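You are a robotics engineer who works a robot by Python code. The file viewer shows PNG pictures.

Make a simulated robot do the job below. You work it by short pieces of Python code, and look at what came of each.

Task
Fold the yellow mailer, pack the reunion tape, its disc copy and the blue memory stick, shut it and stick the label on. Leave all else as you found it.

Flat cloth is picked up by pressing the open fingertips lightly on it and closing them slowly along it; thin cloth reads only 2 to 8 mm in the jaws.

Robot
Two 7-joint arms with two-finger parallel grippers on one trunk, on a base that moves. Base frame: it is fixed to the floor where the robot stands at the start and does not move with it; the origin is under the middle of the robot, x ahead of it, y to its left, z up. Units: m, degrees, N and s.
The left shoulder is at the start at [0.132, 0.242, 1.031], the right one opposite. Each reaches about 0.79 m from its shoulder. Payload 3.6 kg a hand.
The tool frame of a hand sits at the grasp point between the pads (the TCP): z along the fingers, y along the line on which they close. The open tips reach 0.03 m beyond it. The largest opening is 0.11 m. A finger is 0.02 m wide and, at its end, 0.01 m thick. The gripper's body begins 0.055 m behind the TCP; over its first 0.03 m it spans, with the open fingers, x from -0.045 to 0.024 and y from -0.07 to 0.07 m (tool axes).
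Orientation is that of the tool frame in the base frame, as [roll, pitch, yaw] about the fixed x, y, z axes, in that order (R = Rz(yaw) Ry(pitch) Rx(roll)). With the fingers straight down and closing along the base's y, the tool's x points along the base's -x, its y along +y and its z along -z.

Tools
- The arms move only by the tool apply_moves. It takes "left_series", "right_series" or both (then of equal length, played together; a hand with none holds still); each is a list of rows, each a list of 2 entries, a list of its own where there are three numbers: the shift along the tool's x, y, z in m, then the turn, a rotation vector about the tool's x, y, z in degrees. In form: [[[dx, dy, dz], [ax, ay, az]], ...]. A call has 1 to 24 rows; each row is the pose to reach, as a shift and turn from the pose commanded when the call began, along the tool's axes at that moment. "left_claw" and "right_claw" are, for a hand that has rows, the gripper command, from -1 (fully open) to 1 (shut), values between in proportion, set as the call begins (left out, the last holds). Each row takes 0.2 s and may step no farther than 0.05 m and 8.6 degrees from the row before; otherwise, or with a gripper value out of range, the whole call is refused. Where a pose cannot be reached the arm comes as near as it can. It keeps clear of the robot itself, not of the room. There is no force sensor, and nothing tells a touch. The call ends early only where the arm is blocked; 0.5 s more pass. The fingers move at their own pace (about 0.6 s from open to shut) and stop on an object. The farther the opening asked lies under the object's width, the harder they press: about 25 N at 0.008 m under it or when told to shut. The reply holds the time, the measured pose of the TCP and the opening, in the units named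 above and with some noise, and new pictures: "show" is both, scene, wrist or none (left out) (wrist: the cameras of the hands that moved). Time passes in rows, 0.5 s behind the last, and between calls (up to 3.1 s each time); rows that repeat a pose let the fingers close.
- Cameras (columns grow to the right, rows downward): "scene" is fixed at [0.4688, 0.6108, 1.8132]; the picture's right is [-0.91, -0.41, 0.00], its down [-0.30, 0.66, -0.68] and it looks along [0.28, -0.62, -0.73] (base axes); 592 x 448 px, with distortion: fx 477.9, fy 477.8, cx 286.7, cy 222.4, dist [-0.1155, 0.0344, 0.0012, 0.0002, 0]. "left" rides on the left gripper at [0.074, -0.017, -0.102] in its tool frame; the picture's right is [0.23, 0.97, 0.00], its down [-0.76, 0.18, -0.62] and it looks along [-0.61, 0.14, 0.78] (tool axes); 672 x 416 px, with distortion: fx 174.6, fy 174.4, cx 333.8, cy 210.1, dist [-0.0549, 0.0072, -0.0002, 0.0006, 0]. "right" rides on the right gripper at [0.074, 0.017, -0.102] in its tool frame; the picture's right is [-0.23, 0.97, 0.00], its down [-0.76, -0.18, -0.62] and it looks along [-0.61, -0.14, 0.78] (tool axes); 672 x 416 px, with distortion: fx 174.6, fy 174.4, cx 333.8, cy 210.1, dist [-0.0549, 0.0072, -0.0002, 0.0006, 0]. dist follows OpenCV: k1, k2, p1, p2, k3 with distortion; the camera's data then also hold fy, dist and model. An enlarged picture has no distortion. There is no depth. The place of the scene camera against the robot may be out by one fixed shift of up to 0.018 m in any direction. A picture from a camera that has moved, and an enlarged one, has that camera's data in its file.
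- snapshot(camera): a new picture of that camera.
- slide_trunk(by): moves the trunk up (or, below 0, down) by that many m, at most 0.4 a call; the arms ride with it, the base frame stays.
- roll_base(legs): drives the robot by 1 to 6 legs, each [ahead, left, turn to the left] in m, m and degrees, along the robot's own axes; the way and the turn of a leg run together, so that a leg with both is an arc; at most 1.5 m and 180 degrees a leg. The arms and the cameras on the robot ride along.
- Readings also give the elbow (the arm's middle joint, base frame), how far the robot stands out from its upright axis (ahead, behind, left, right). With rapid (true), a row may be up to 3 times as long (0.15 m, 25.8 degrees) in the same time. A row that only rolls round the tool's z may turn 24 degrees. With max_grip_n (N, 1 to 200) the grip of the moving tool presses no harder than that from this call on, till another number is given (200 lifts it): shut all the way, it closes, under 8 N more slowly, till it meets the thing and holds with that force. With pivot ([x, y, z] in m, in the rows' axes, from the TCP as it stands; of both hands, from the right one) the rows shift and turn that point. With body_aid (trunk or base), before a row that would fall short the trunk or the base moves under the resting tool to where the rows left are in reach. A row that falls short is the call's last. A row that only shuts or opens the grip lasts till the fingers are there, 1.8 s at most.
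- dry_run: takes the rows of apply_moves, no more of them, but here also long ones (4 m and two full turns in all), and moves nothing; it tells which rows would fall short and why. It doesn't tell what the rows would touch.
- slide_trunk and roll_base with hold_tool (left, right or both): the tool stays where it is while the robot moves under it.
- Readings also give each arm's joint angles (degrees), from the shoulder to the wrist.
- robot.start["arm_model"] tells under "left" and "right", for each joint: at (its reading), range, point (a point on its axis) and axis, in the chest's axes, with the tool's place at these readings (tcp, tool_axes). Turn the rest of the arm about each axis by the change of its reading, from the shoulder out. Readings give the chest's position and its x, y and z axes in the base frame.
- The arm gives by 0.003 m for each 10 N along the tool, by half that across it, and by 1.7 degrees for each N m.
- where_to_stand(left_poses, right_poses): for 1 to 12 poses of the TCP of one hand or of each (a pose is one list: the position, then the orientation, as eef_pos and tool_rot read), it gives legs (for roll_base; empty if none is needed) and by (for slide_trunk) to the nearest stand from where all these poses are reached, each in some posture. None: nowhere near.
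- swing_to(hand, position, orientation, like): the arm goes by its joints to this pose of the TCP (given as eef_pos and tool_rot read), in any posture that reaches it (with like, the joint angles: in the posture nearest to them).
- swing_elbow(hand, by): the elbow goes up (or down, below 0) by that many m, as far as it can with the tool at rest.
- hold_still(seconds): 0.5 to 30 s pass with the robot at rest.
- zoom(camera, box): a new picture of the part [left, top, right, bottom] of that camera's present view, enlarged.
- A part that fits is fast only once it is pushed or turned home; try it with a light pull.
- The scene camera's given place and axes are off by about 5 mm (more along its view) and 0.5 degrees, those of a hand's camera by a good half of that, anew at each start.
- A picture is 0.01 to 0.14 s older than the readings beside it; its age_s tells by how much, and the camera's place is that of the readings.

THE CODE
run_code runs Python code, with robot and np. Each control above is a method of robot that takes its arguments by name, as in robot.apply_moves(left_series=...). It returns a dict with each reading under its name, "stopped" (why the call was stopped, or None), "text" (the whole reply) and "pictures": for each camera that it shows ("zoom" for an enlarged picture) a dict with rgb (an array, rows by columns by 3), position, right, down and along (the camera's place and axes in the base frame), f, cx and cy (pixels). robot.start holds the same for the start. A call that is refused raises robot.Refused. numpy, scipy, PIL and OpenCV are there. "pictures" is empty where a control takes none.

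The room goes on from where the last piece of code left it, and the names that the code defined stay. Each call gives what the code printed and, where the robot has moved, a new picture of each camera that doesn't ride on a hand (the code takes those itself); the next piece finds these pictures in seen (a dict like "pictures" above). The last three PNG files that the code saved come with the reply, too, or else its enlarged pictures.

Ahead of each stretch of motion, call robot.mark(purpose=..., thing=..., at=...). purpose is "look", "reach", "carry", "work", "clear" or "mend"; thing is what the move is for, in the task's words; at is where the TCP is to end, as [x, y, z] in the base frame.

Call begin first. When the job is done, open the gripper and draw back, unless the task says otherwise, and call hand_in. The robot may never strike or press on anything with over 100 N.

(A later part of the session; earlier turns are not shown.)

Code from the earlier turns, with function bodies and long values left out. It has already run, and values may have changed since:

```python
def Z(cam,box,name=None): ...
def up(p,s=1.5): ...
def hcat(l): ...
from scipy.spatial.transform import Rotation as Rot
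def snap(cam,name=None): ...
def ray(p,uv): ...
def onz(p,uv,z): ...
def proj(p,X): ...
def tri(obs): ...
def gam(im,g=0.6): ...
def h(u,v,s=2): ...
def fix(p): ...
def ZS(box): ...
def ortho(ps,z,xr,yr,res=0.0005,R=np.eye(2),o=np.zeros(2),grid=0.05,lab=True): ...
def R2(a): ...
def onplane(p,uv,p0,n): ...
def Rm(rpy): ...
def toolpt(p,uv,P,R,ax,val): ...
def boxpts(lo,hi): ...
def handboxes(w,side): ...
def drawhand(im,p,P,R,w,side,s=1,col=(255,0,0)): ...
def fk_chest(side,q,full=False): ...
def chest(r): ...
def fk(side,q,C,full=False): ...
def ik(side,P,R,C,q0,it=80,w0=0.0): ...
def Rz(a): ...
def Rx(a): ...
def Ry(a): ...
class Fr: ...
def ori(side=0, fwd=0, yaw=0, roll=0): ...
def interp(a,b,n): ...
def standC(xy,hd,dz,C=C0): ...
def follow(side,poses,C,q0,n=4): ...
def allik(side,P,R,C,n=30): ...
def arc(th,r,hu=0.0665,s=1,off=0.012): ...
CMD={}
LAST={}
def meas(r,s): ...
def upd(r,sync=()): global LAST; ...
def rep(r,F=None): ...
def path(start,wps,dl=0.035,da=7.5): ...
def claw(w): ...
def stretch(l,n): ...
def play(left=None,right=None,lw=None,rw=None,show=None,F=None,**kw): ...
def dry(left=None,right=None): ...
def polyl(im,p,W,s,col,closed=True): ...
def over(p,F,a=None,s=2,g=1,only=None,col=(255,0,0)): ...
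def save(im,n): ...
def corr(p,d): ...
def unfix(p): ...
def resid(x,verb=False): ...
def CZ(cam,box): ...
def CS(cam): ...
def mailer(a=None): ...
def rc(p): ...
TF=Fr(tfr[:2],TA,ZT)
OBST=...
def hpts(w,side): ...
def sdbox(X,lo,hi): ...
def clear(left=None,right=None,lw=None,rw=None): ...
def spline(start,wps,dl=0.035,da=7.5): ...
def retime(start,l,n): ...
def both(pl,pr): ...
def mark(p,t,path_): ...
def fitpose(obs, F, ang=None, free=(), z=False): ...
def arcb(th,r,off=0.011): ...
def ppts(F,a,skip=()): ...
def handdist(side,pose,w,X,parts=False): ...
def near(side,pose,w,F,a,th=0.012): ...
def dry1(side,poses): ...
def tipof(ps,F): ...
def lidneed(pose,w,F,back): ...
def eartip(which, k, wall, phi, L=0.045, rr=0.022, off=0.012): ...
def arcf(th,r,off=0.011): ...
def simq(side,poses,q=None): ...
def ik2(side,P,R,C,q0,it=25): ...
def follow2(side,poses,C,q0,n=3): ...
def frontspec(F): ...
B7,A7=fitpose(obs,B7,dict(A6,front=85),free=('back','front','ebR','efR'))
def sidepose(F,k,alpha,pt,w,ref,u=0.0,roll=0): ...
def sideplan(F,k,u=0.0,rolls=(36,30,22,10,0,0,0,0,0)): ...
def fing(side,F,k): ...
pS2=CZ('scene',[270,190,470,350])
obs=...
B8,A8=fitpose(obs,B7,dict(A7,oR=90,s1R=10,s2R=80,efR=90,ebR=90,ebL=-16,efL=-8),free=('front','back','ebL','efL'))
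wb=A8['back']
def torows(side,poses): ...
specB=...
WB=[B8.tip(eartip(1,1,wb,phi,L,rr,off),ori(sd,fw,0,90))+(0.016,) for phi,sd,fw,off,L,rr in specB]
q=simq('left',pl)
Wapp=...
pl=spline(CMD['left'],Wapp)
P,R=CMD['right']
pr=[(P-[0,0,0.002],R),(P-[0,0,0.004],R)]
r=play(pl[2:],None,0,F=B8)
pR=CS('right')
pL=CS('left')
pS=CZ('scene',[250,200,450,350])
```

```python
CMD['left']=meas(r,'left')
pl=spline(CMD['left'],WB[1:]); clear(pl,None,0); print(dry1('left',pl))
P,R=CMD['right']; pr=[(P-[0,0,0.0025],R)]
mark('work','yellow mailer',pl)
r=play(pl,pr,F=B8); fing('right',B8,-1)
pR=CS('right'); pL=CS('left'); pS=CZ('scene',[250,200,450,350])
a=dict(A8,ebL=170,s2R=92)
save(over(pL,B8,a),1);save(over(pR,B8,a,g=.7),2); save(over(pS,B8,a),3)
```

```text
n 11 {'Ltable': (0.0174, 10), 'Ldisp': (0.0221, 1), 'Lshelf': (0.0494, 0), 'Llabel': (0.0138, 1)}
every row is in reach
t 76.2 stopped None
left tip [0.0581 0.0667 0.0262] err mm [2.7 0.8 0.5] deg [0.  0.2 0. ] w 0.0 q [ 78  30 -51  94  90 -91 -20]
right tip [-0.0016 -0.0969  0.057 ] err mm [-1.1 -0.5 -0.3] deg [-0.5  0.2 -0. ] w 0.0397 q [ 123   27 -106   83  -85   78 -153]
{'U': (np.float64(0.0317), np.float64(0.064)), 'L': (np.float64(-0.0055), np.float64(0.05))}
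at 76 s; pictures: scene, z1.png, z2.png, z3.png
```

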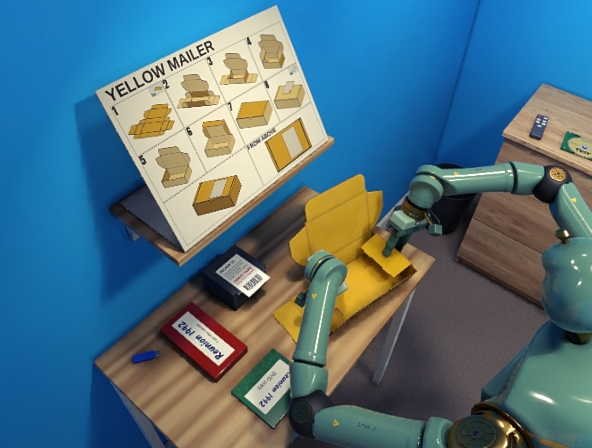

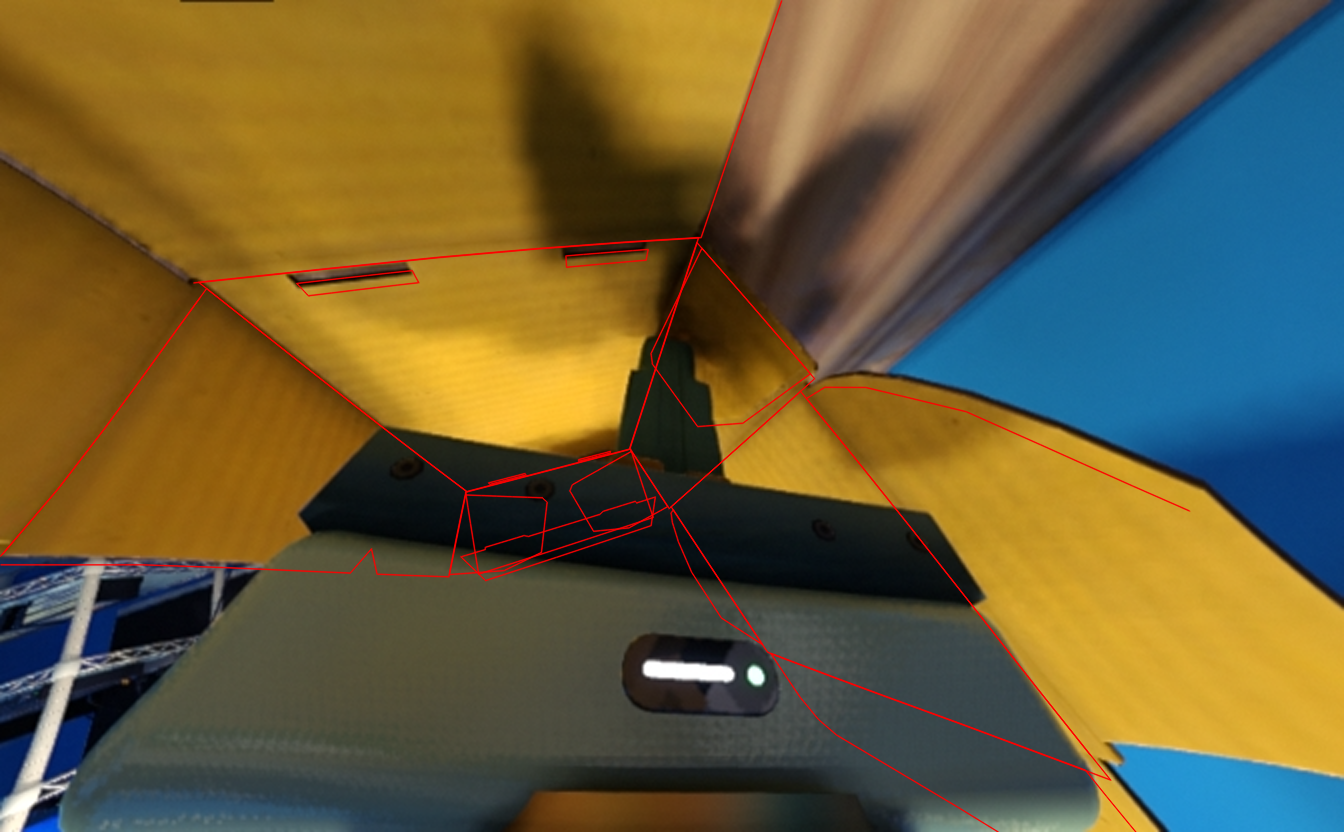

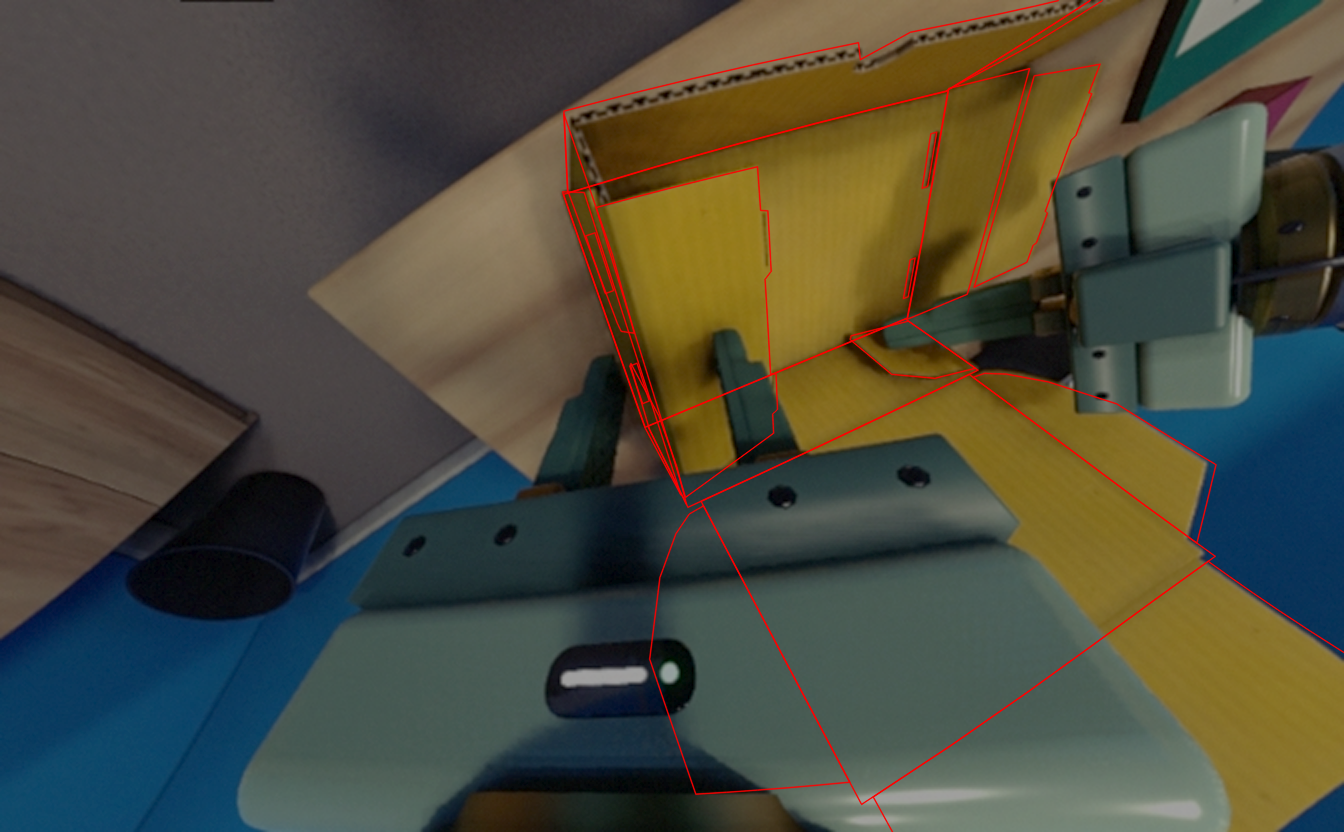

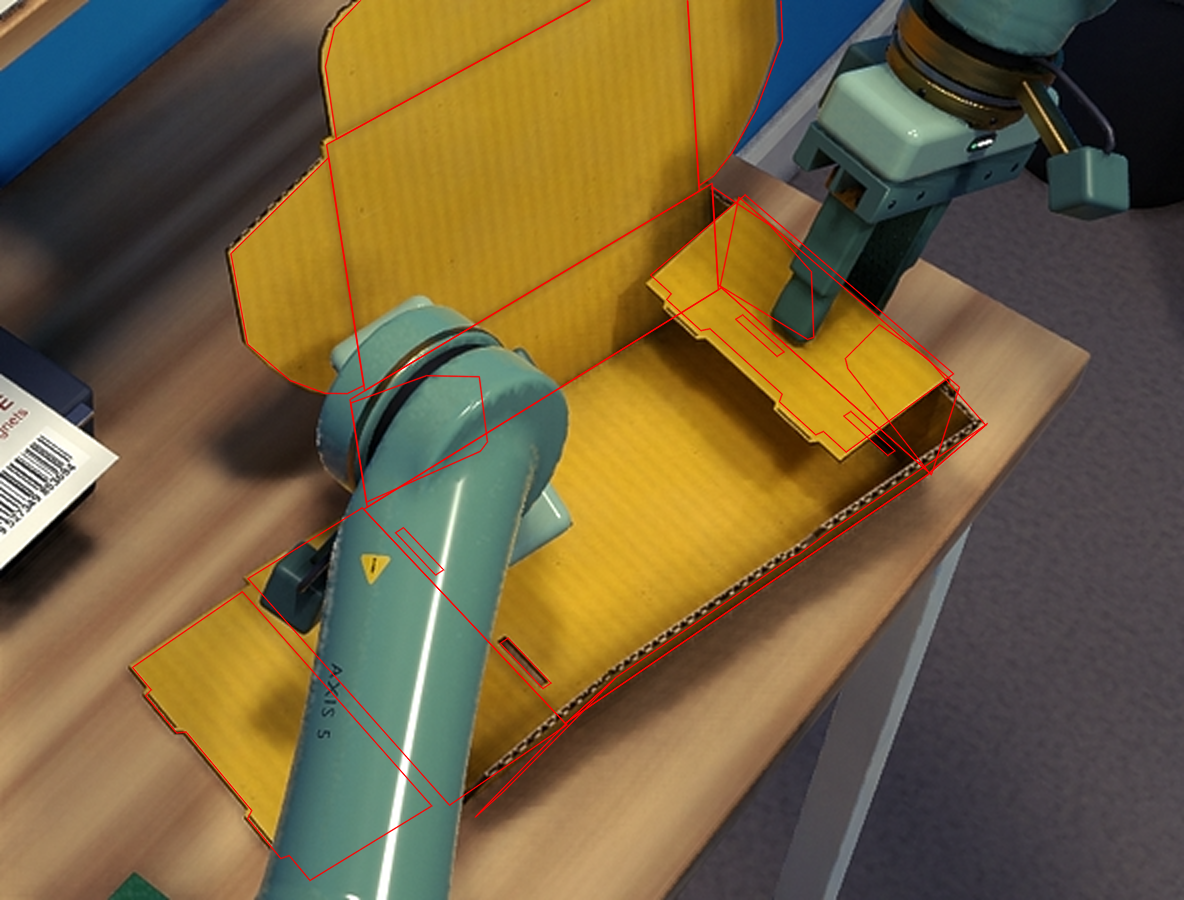

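```python
print(A8, B8.__dict__)
print(CMD)
p=CZ('scene',[290,150,440,263]); save(up(p,1) if False else p['rgb'],1)
```

```text
{'back': np.float64(75.13252676238127), 'ebL': np.float64(-16.984479462435566), 'ebR': 90, 'lid': np.float64(0.09972668062957782), 'dR': np.float64(2.767488507031093), 'dL': np.float64(0.4946678628097611), 'front': np.float64(71.22818046135338), 'efL': np.float64(-10.044847960188612), 'efR': 90, 'oR': 90, 's1R': 10, 's2R': 80} {'o': array([ 0.5972, -0.14  ,  0.7988]), 'a': np.float64(-28.510524068043868), 'R': array([[ 0.8787,  0.4773,  0.    ],
       [-0.4773,  0.8787, -0.    ],
       [-0.    ,  0.    ,  1.    ]])}
{'left': (array([ 0.6733, -0.0927,  0.8488]), array([[ 0.5979,  0.7898,  0.137 ],
       [ 0.6981, -0.429 , -0.5733],
       [-0.394 ,  0.4384, -0.8078]])), 'right': (array([ 0.5453, -0.233 ,  0.8842]), array([[-0.8788,  0.4424,  0.1789],
       [ 0.4771,  0.8214,  0.3125],
       [-0.0087,  0.36  , -0.9329]]))}
at 76 s; pictures: z1.png
```

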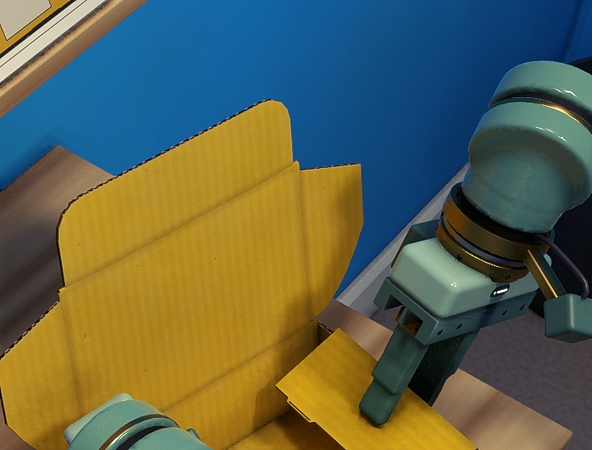

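```python
ps=CS('scene'); pl=CS('left'); pr=CS('right')
A8['ebL']=170
save(up(ps,2),1); save(gam(up(pl,2),0.8),2); save(gam(up(pr,2),0.8),3)
print({k:LAST[k] for k in LAST if k not in('pictures','text')})
```

```text
{'stopped': None, 't': 76.2, 'left_eef_pos': [0.676, -0.0919, 0.8493], 'left_tool_rot': [151.7, 23.3, 49.5], 'left_width': 0.0, 'left_joint angles': [78.3, 30.5, -50.9, 93.6, 90.2, -90.8, -19.7], 'left_elbow': [0.5668, 0.2752, 0.9056], 'right_eef_pos': [0.5442, -0.2335, 0.8839], 'right_tool_rot': [159.4, 0.6, 151.5], 'right_width': 0.0397, 'right_joint angles': [122.6, 26.8, -106.1, 83.1, -85.0, 77.8, -152.6], 'right_elbow': [0.2408, -0.3811, 1.0946], "left joints allow a turn about the tool's z of": [150.0, -190.0], "right joints allow a turn about the tool's z of": [330.0, -20.0], 'trunk travel left (down, up)': [-0.15, 0.613], 'robot x, y, heading': [0.0462, 0.1281, -28.8], 'stands out': [0.69, 0.321, 0.458, 0.431], 'chest position': [0.146, 0.0743, 1.0363], 'chest axes': [[0.8314, -0.4592, -0.3129], [0.4834, 0.8754, 0.0], [0.2739, -0.1513, 0.9498]]}
at 76 s; pictures: z1.png, z2.png, z3.png
```

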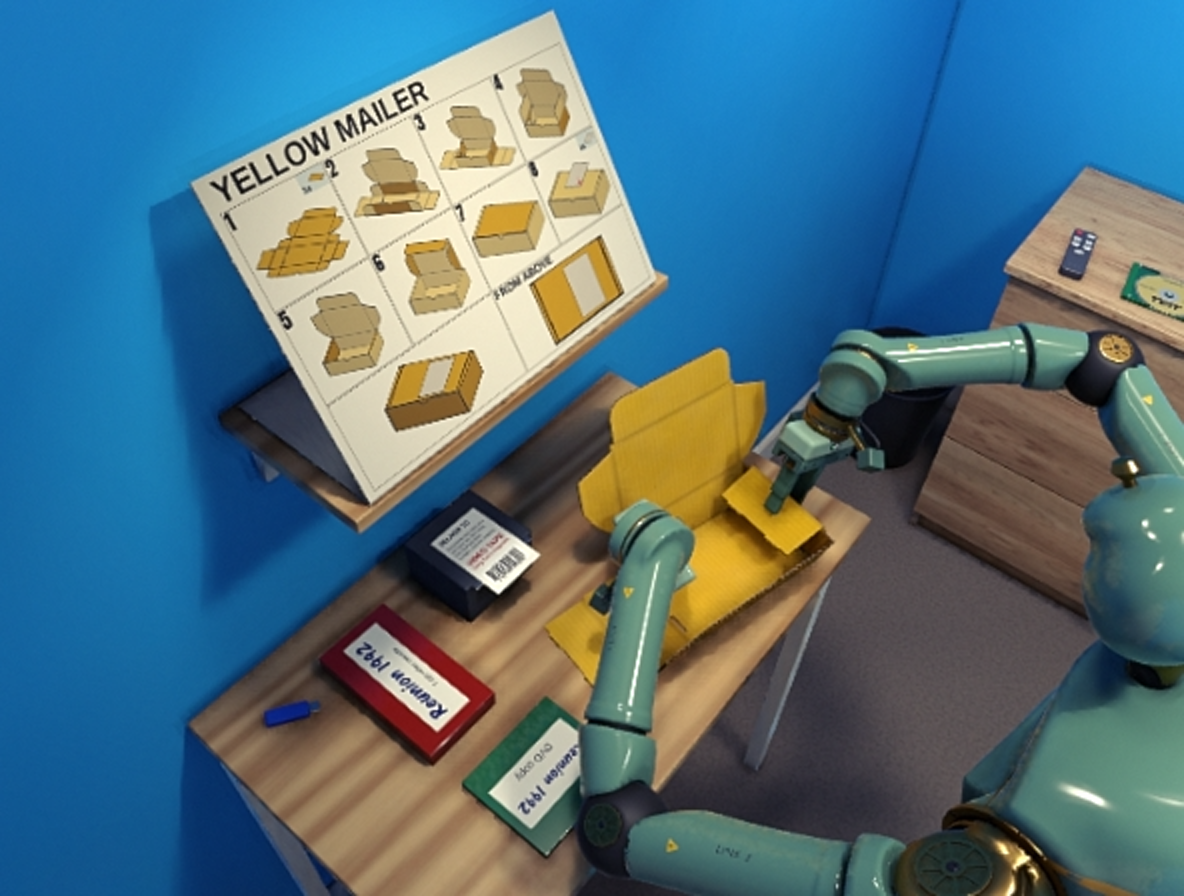

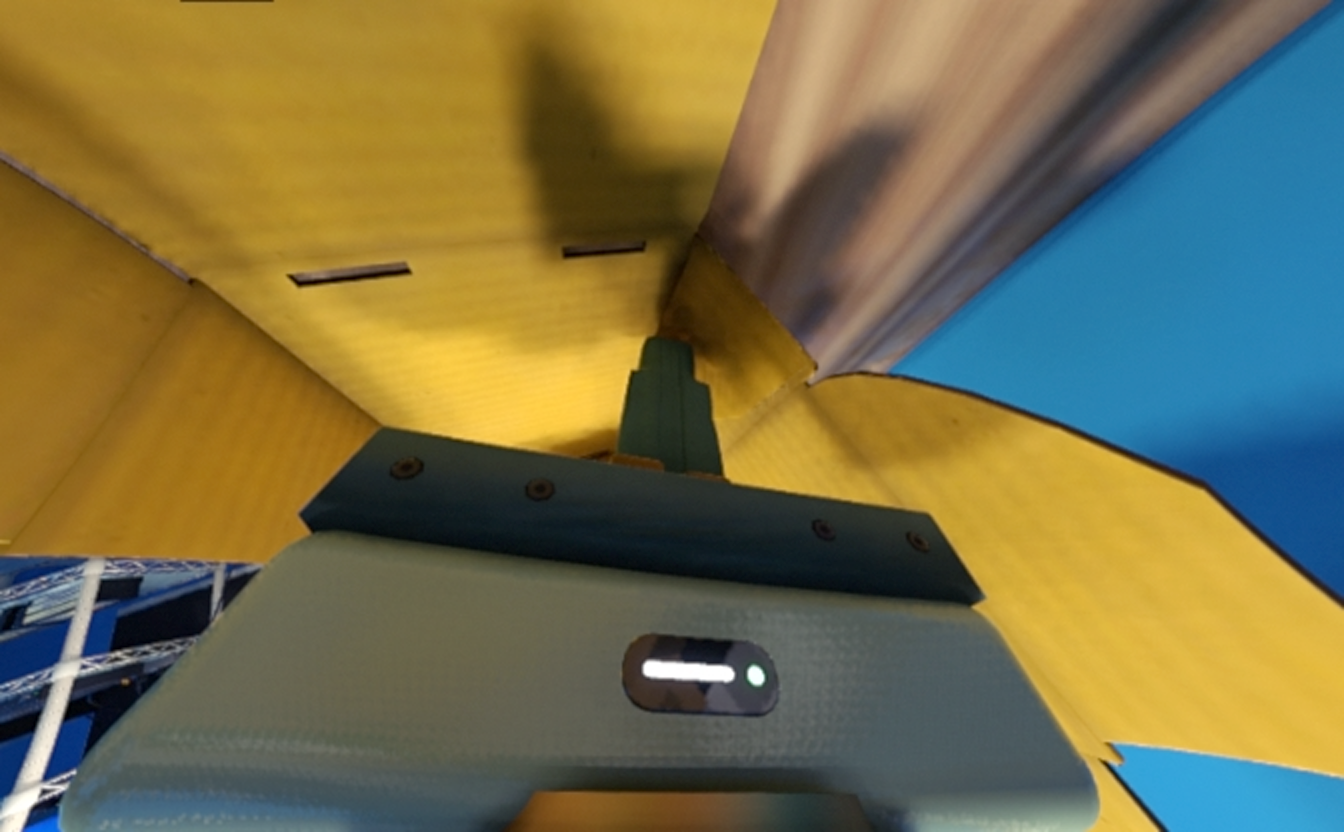

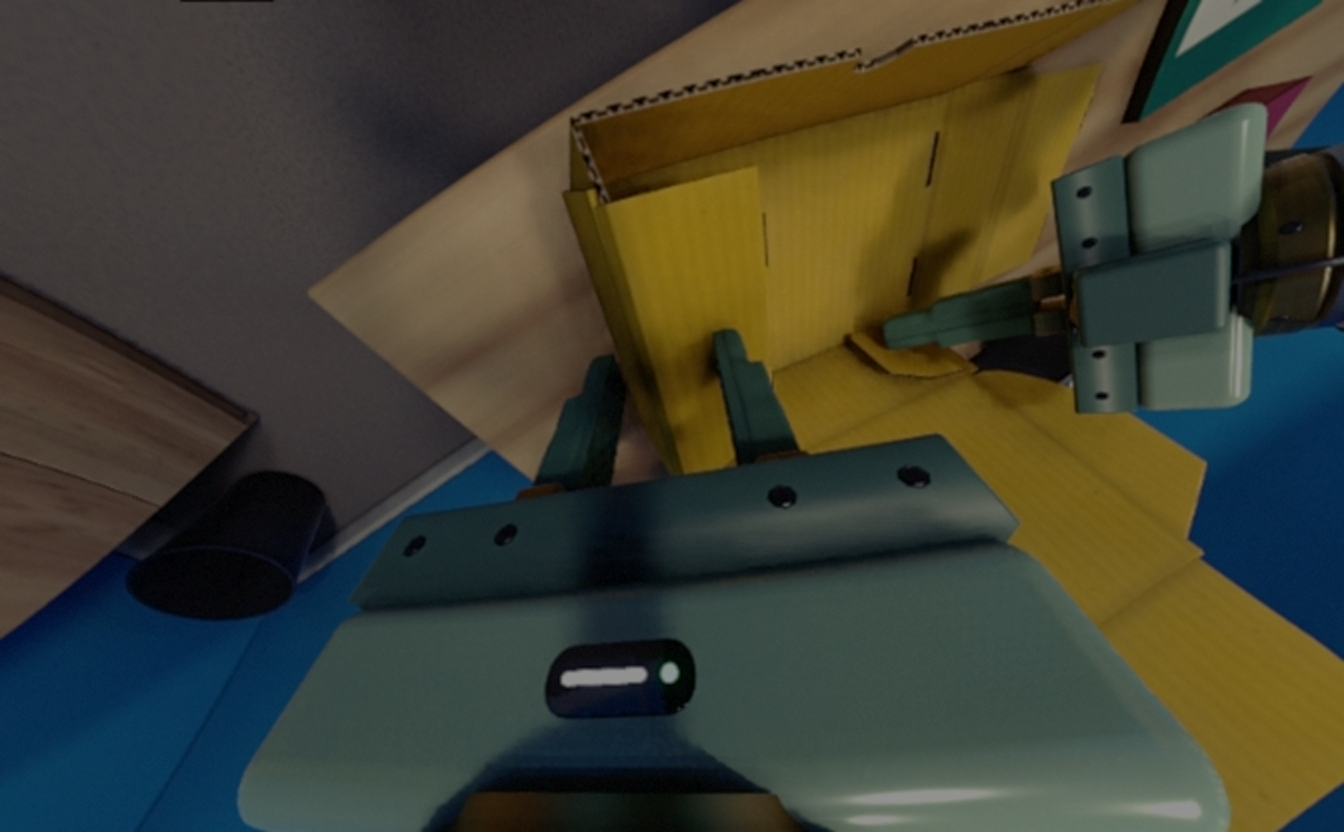

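```python
F=B8; wf=A8['front']
def T(p,R,dl=None):
    x=F.tip(np.array(p,float),R); return x if dl is None else (x[0],x[1],dl)
wp=[T((0.034,0.086,0.033),ori(-26,22,0,90),0.025),T((0.005,0.135,0.045),ori(-26,14,0,90)),T((-0.05,0.172,0.066),ori(-26,6,0,90)),T((-0.098,0.176,0.056),ori(-26,8,0,90))]
sw=[(-14,8,0.018),(20,8,0.012),(55,4,0.012),(90,-4,0.012),(120,-14,0.012),(148,-22,0.011),(169,-26,0.010)]
for ph,fw,off in sw:
    p=eartip(-1,1,wf,ph,L=0.045,rr=0.022,off=off); p[2]=max(p[2],0.022)
    wp.append(T(p,ori(-26,fw,0,90),0.022)); print(ph,p.round(4))
pL=spline(CMD['left'],wp); print(len(pL))
clear(left=pL)
a=dict(A8,ebL=85)
for w_,ph in zip(wp,[-10,-10,-10,-10]+[s[0] for s in sw]):
    print(ph,near('left',w_[:2],0,F,dict(a,efL=max(ph,-10)),0.014))
dry(left=pL)
```

```text
-14 [-0.1025  0.1471  0.022 ]
20 [-0.0718  0.1542  0.0242]
55 [-0.0473  0.1434  0.0325]
90 [-0.0331  0.1198  0.0373]
120 [-0.0331  0.0957  0.0373]
148 [-0.0443  0.0755  0.0335]
169 [-0.0583  0.0655  0.0288]
16
n 16 {'Ltable': (0.0166, 8)}
-10 ['f-ebL 0']
-10 ['f-ebL 13']
-10 []
-10 []
-14 ['f-efL -3']
20 ['f-efL -4']
55 ['f-efL -0']
90 ['f-efL 3']
120 ['f-efL 2']
148 ['f-efL 3']
169 ['f-front 9', 'f-efL 2', 'body-ebL 6']
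every row is in reach
at 76 s; pictures: scene
```

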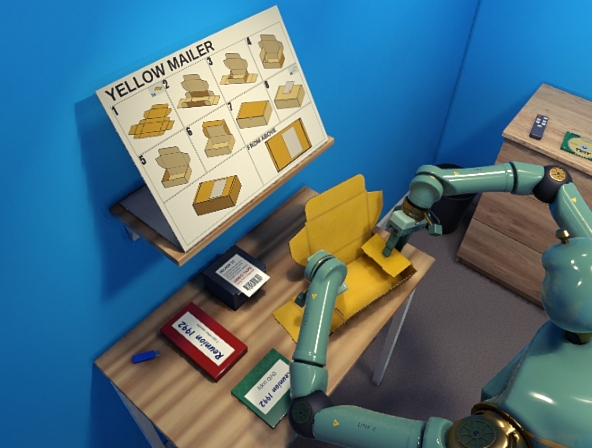

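```python
wp=[T((0.034,0.088,0.034),ori(-26,22,0,90),0.025),T((0.002,0.138,0.046),ori(-26,16,0,90)),T((-0.055,0.176,0.068),ori(-26,14,0,90)),T((-0.112,0.180,0.058),ori(-26,16,0,90))]
sw=[(-14,16,0.024),(20,14,0.014),(55,6,0.012),(90,-3,0.012),(120,-12,0.012),(148,-19,0.011),(169,-23,0.010)]
for ph,fw,off in sw:
    p=eartip(-1,1,wf,ph,L=0.045,rr=0.022,off=off); p[2]=max(p[2],0.024)
    wp.append(T(p,ori(-26,fw,0,90),0.022))
pL=spline(CMD['left'],wp); print(len(pL))
for w_,ph in zip(wp,[-10,-10,-10,-10]+[s[0] for s in sw]):
    print(ph,near('left',w_[:2],0,F,dict(a,efL=max(ph,-10)),0.014))
for i,x in enumerate(pL[:9]): print(i,tipof(x,F).round(3),near('left',x,0,F,dict(a,efL=-10),0.008))
```

```text
17
-10 ['f-ebL -1']
-10 []
-10 []
-10 []
-14 ['f-efL 4']
20 ['f-efL -1']
55 ['f-efL -0']
90 ['f-efL 3']
120 ['f-efL 1']
148 ['f-efL 2']
169 ['f-front 8', 'f-efL 2', 'body-ebL 10']
0 [0.039 0.081 0.032] ['f-ebL 3']
1 [0.022 0.106 0.038] ['f-ebL -5']
2 [0.004 0.136 0.045] []
3 [-0.02   0.159  0.057] []
4 [-0.049  0.174  0.068] []
5 [-0.085  0.181  0.065] []
6 [-0.113  0.18   0.057] []
7 [-0.114  0.165  0.04 ] []
8 [-0.109  0.148  0.025] ['f-efL 6']
at 76 s; pictures: none, as the robot has not moved
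```

```python
mark('work','yellow mailer: front-left ear',pL)
r=play(left=pL,F=F)
pl=CS('left'); pr=CS('right'); ps=CZ('scene',[265,165,435,293])
A8.update(efL=169,ebL=85)
save(over(pl,F,A8,g=0.8,only=['floor','front','back','efL','ebL','oL','slL0','slL1']),1); save(over(pr,F,A8,g=0.6,only=['floor','front','efL','ebL','oL','slL0','slL1','efR']),2); save(up(ps,2),3)
```

```text
t 80.1 stopped None
left tip [-0.0565  0.0674  0.0303] err mm [2.5 0.7 1.6] deg [0.3 0.1 0. ] w 0.0 q [  92   30  -67   78  148 -118    6]
right tip [-0.0011 -0.0977  0.0553] err mm [-1.  -1.4 -1.9] deg [-0.7  0.2 -0.1] w 0.0397 q [ 122   27 -106   83  -85   78 -152]
at 80 s; pictures: scene, z1.png, z2.png, z3.png
```

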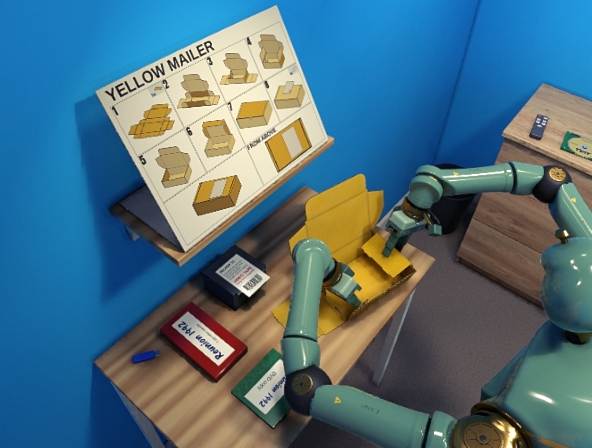

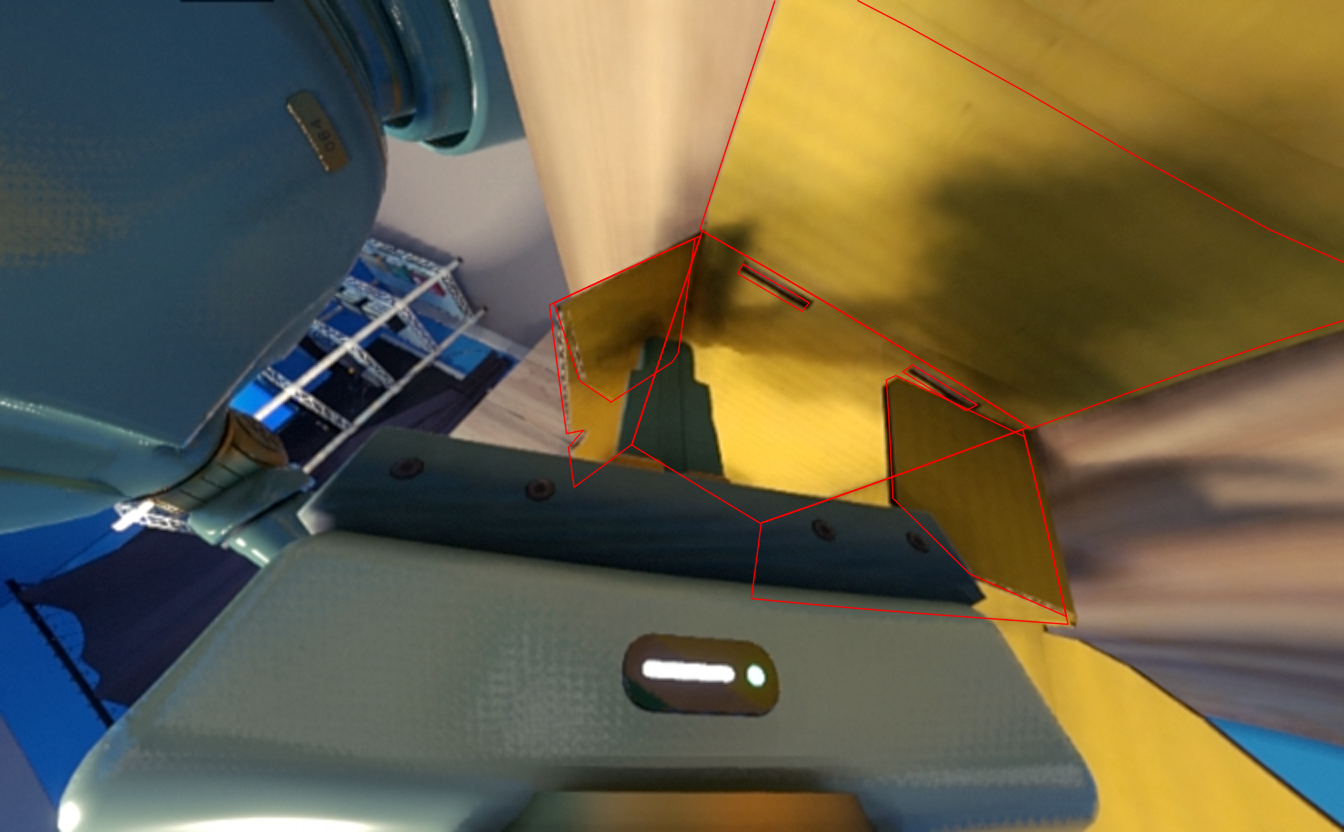

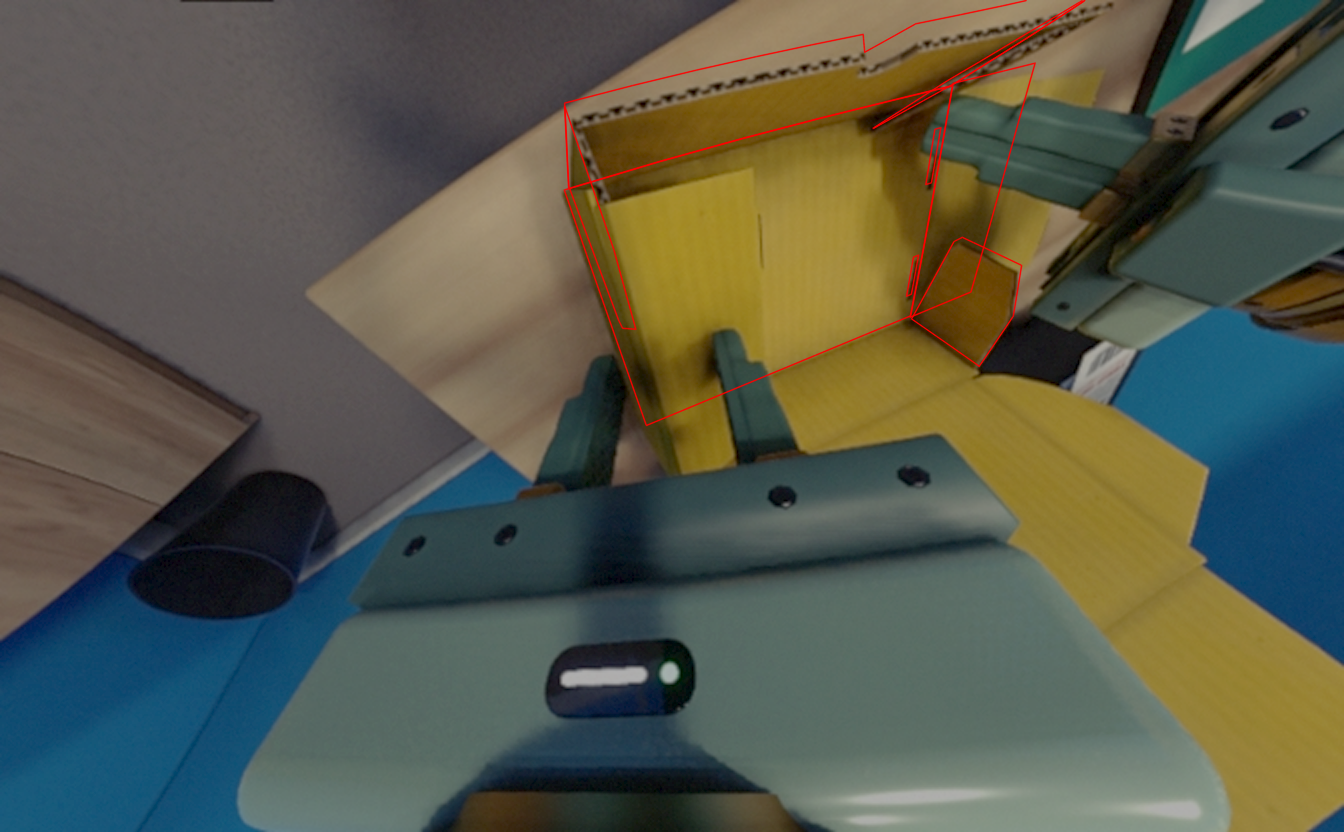

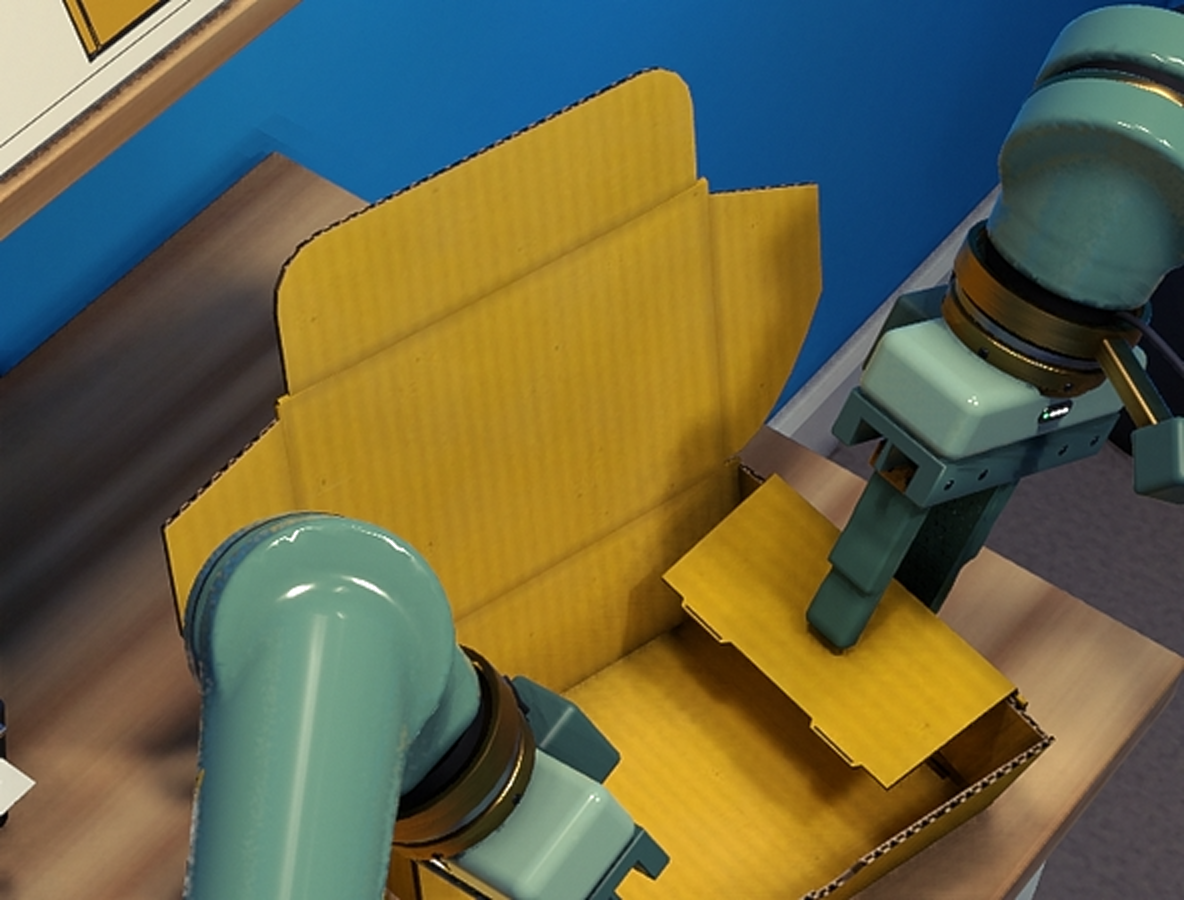

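```python
wp=[T((-0.036,0.088,0.038),ori(-24,-18,0,90),0.022),T((-0.028,0.122,0.052),ori(-16,-10,0,90),0.025),T((-0.014,0.122,0.076),ori(-6,-4,0,90)),T((0.0,0.113,0.088),ori(0,0,0,90))]
pL=spline(CMD['left'],wp); clear(left=pL); dry(left=pL)
print(near('left',pL[-1],0.105,F,dict(A8,efL=83,front=75),0.03))
mark('reach','yellow mailer: left ears',pL)
r=play(left=pL,F=F)
pl=CS('left'); pr=CS('right')
A8.update(efL=83,front=75)
save(over(pl,F,A8,g=0.8,only=['floor','front','back','efL','ebL','oL','slL0','slL1']),1); save(over(pr,F,A8,g=0.6,only=['floor','front','efL','ebL','oL','slL0','slL1','efR']),2)
```

```text
n 6 {'Ltable': (0.0268, 0)}
every row is in reach
['f-lid 27', 'f-dL 27', 'f-efL 21', 'f-ebL 21']
t 81.8 stopped None
left tip [0.0032 0.1144 0.0881] err mm [ 3.5 -0.2  0.1] deg [-0.2  0.   0.2] w 0.0 q [ 109   26  -76   80  136 -131   12]
right tip [-0.001  -0.0976  0.0549] err mm [-0.9 -1.3 -2.3] deg [-0.7  0.2 -0.1] w 0.0397 q [ 122   27 -106   83  -85   78 -152]
at 82 s; pictures: scene, z1.png, z2.png
```

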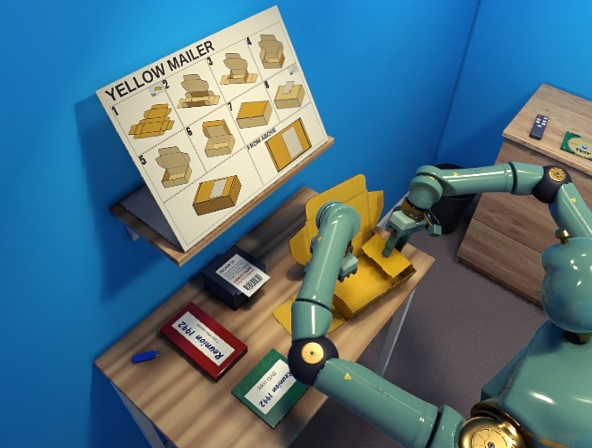

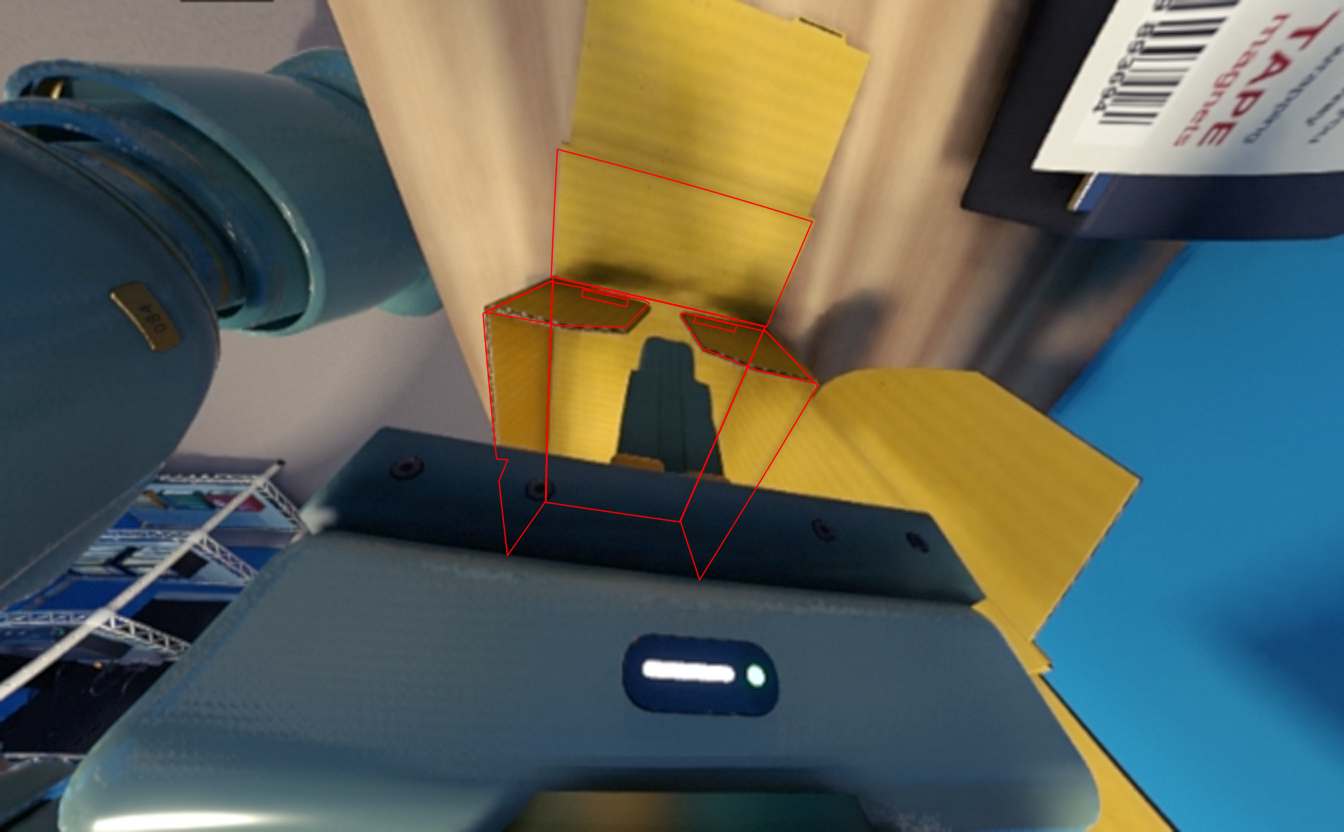

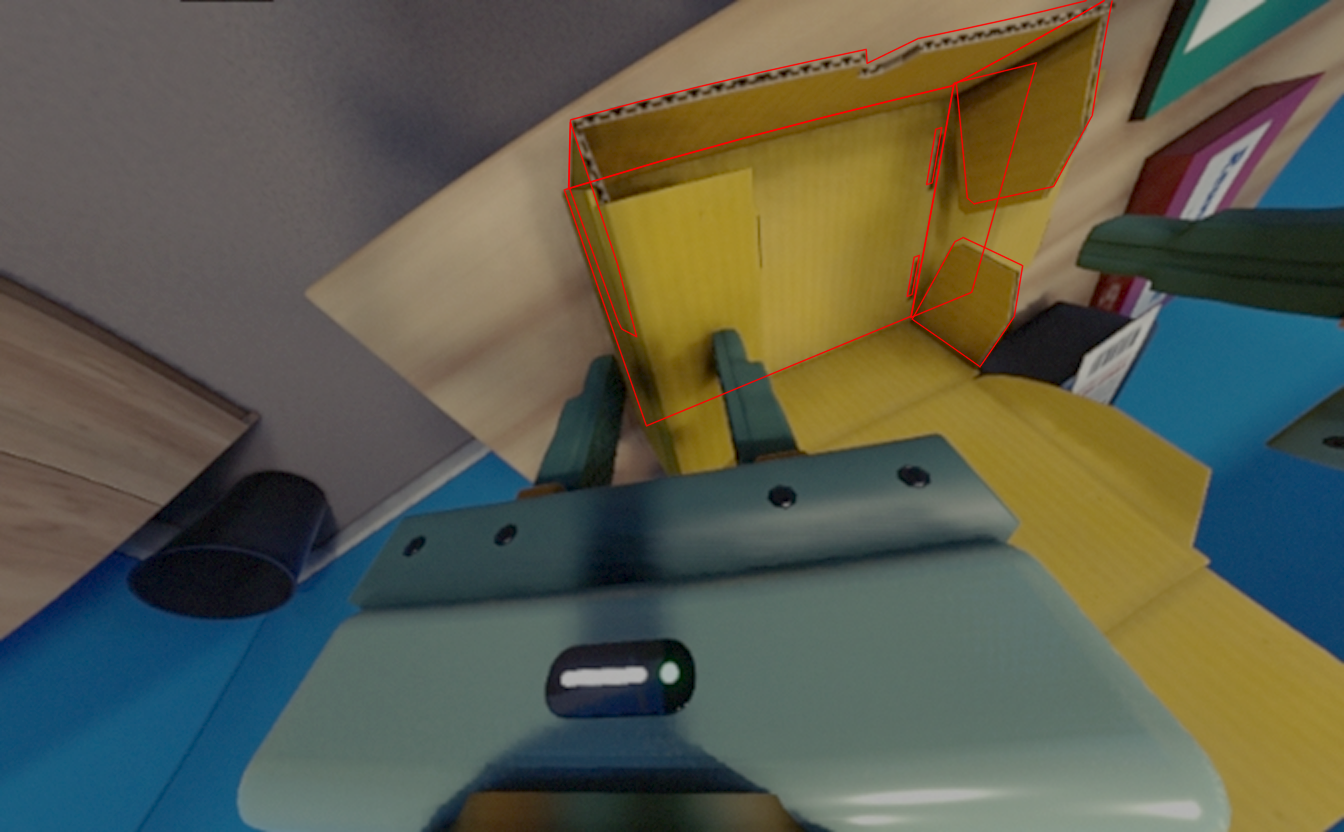

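```python
CMD['left']=meas(LAST,'left')
M=mailer(A8); print(M['efL'].round(4),M['ebL'].round(4))
R0=ori(0,0,0,90)
pL=path(CMD['left'],[T((0.0,0.1115,0.072),R0,0.005),T((0.0,0.1115,0.0635),R0,0.0045)])
print(len(pL))
mark('work','yellow mailer: front and back walls upright',pL)
r=play(left=pL,lw=0.10,F=F)
pl=CS('left'); pr=CS('right')
save(over(pl,F,A8,g=0.8,only=['floor','front','back','efL','ebL']),1); save(over(pr,F,A8,g=0.6,only=['floor','front','efL','ebL','oL','slL0','slL1','efR']),2)
```

```text
[[-0.0694  0.1078  0.0048]
 [-0.0129  0.115   0.0199]
 [-0.0099  0.1155  0.0244]
 [-0.0199  0.1155  0.0617]
 [-0.0477  0.1124  0.068 ]
 [-0.0845  0.1078  0.0612]] [[0.0684 0.1078 0.0048]
 [0.0116 0.1129 0.0199]
 [0.0086 0.1133 0.0243]
 [0.0185 0.1133 0.0617]
 [0.0464 0.1111 0.068 ]
 [0.0834 0.1078 0.0613]]
6
t 83.4 stopped None
left tip [-0.0004  0.1114  0.0684] err mm [-0.8  0.1  4.9] deg [-0.  -0.7 -0.2] w 0.0996 q [ 106   27  -76   83  132 -128   12]
right tip [-0.0012 -0.0963  0.0563] err mm [-0.5  0.  -0.9] deg [-0.7  0.2 -0.1] w 0.0398 q [ 122   27 -106   83  -85   78 -152]
at 83 s; pictures: scene, z1.png, z2.png
```

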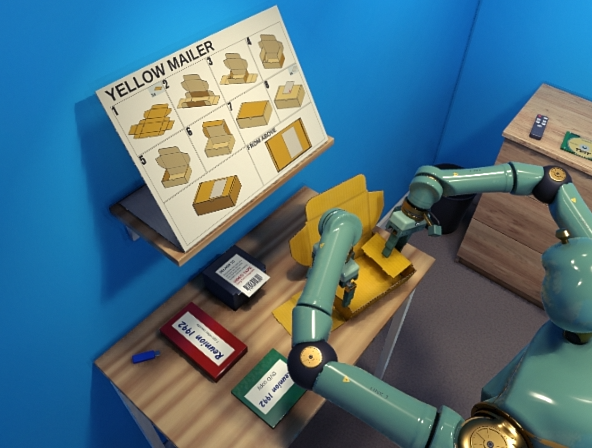

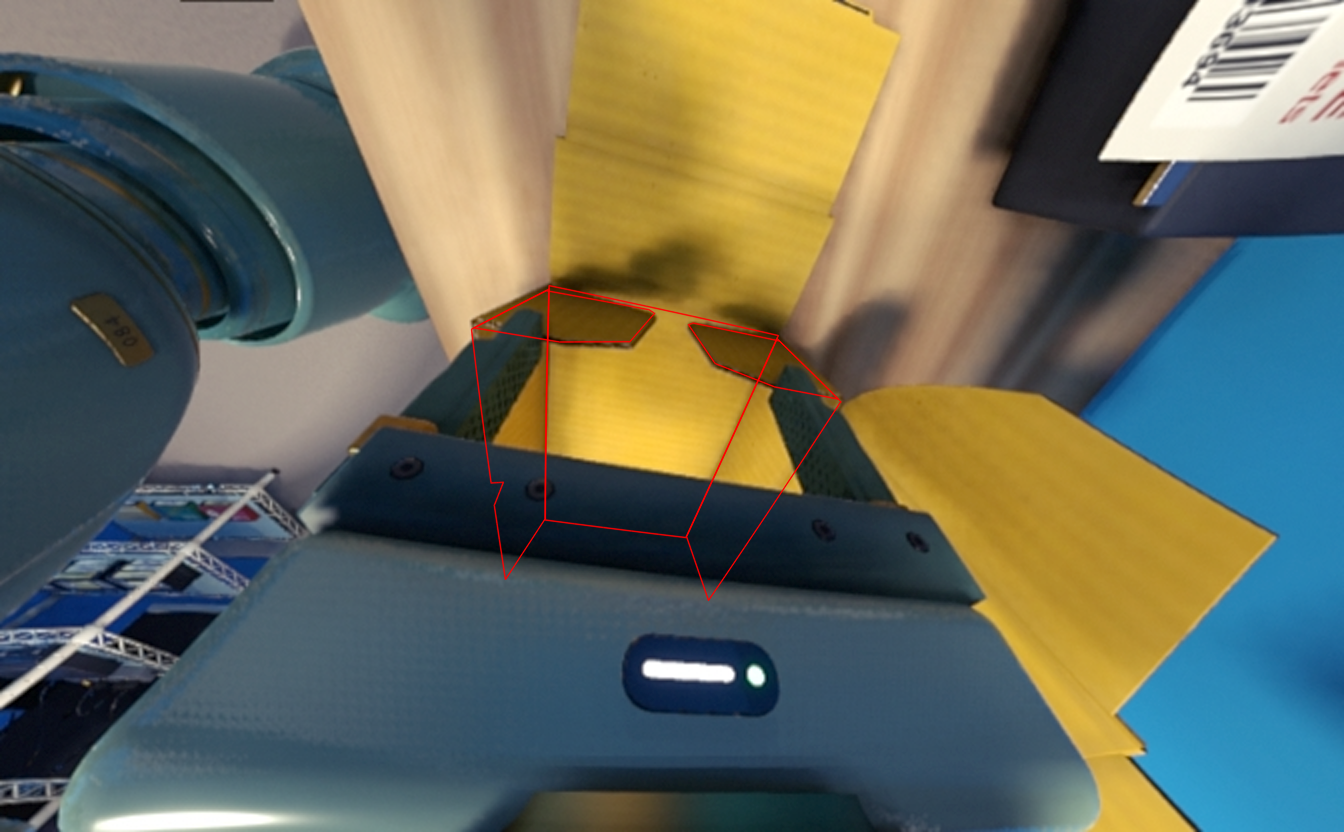

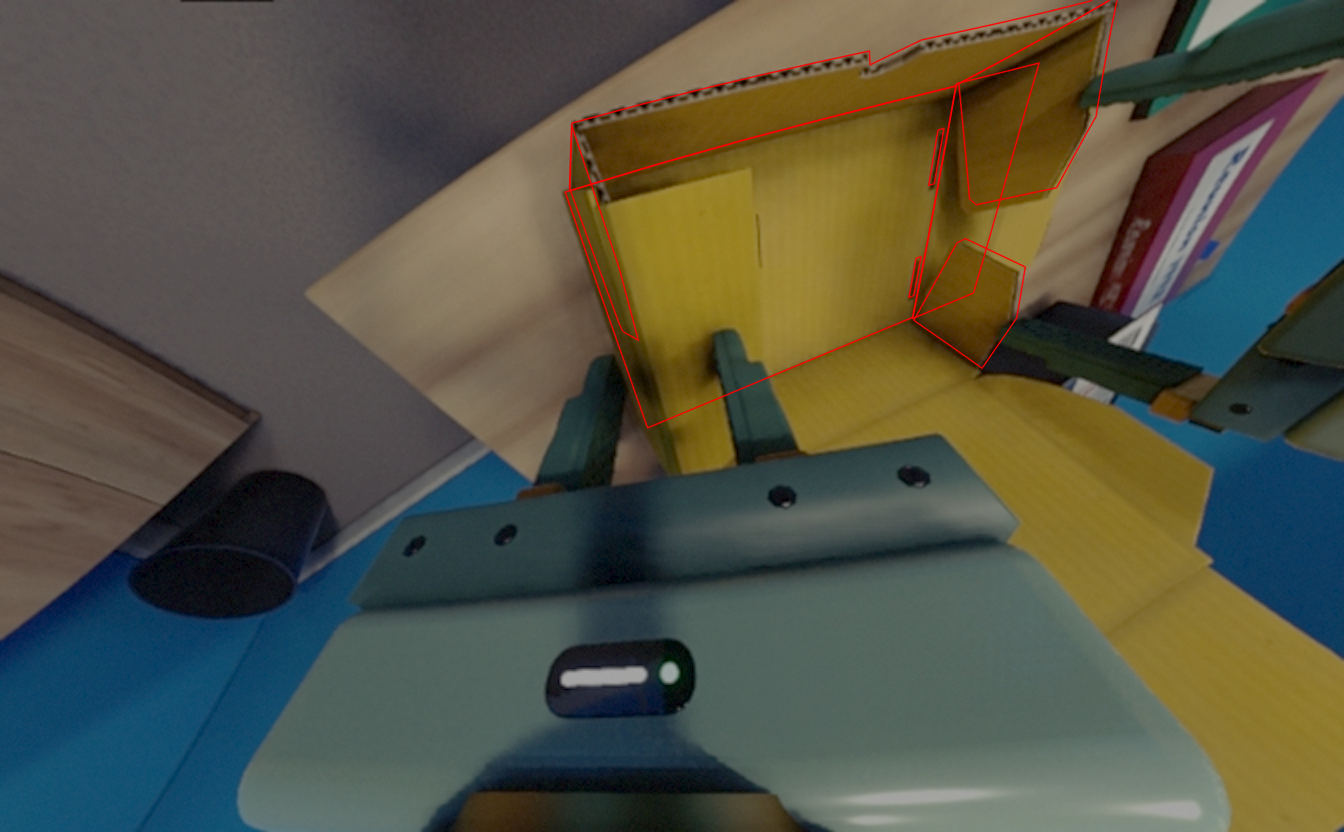

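```python
pL=path(CMD['left'],[T((0.0,0.1110,0.0615),R0,0.002)])
r=play(left=pL,lw=0.084,F=F)
pl=CS('left'); pr=CS('right')
A8.update(front=81.5,back=81.5)
save(over(pl,F,A8,g=0.8,only=['floor','front','back','efL','ebL']),1); save(over(pr,F,A8,g=0.6,only=['floor','front','efL','ebL','oL','slL0','slL1','efR']),2)
```

```text
t 84.0 stopped None
left tip [-0.0015  0.1118  0.0659] err mm [-1.1  1.5  4.4] deg [-0.2 -0.4 -0.2] w 0.0829 q [ 106   27  -76   83  132 -128   11]
right tip [-0.0019 -0.0978  0.0541] err mm [-1.7 -1.  -3.1] deg [-0.8  0.3 -0.1] w 0.0395 q [ 122   27 -106   83  -85   78 -152]
at 84 s; pictures: scene, z1.png, z2.png
```

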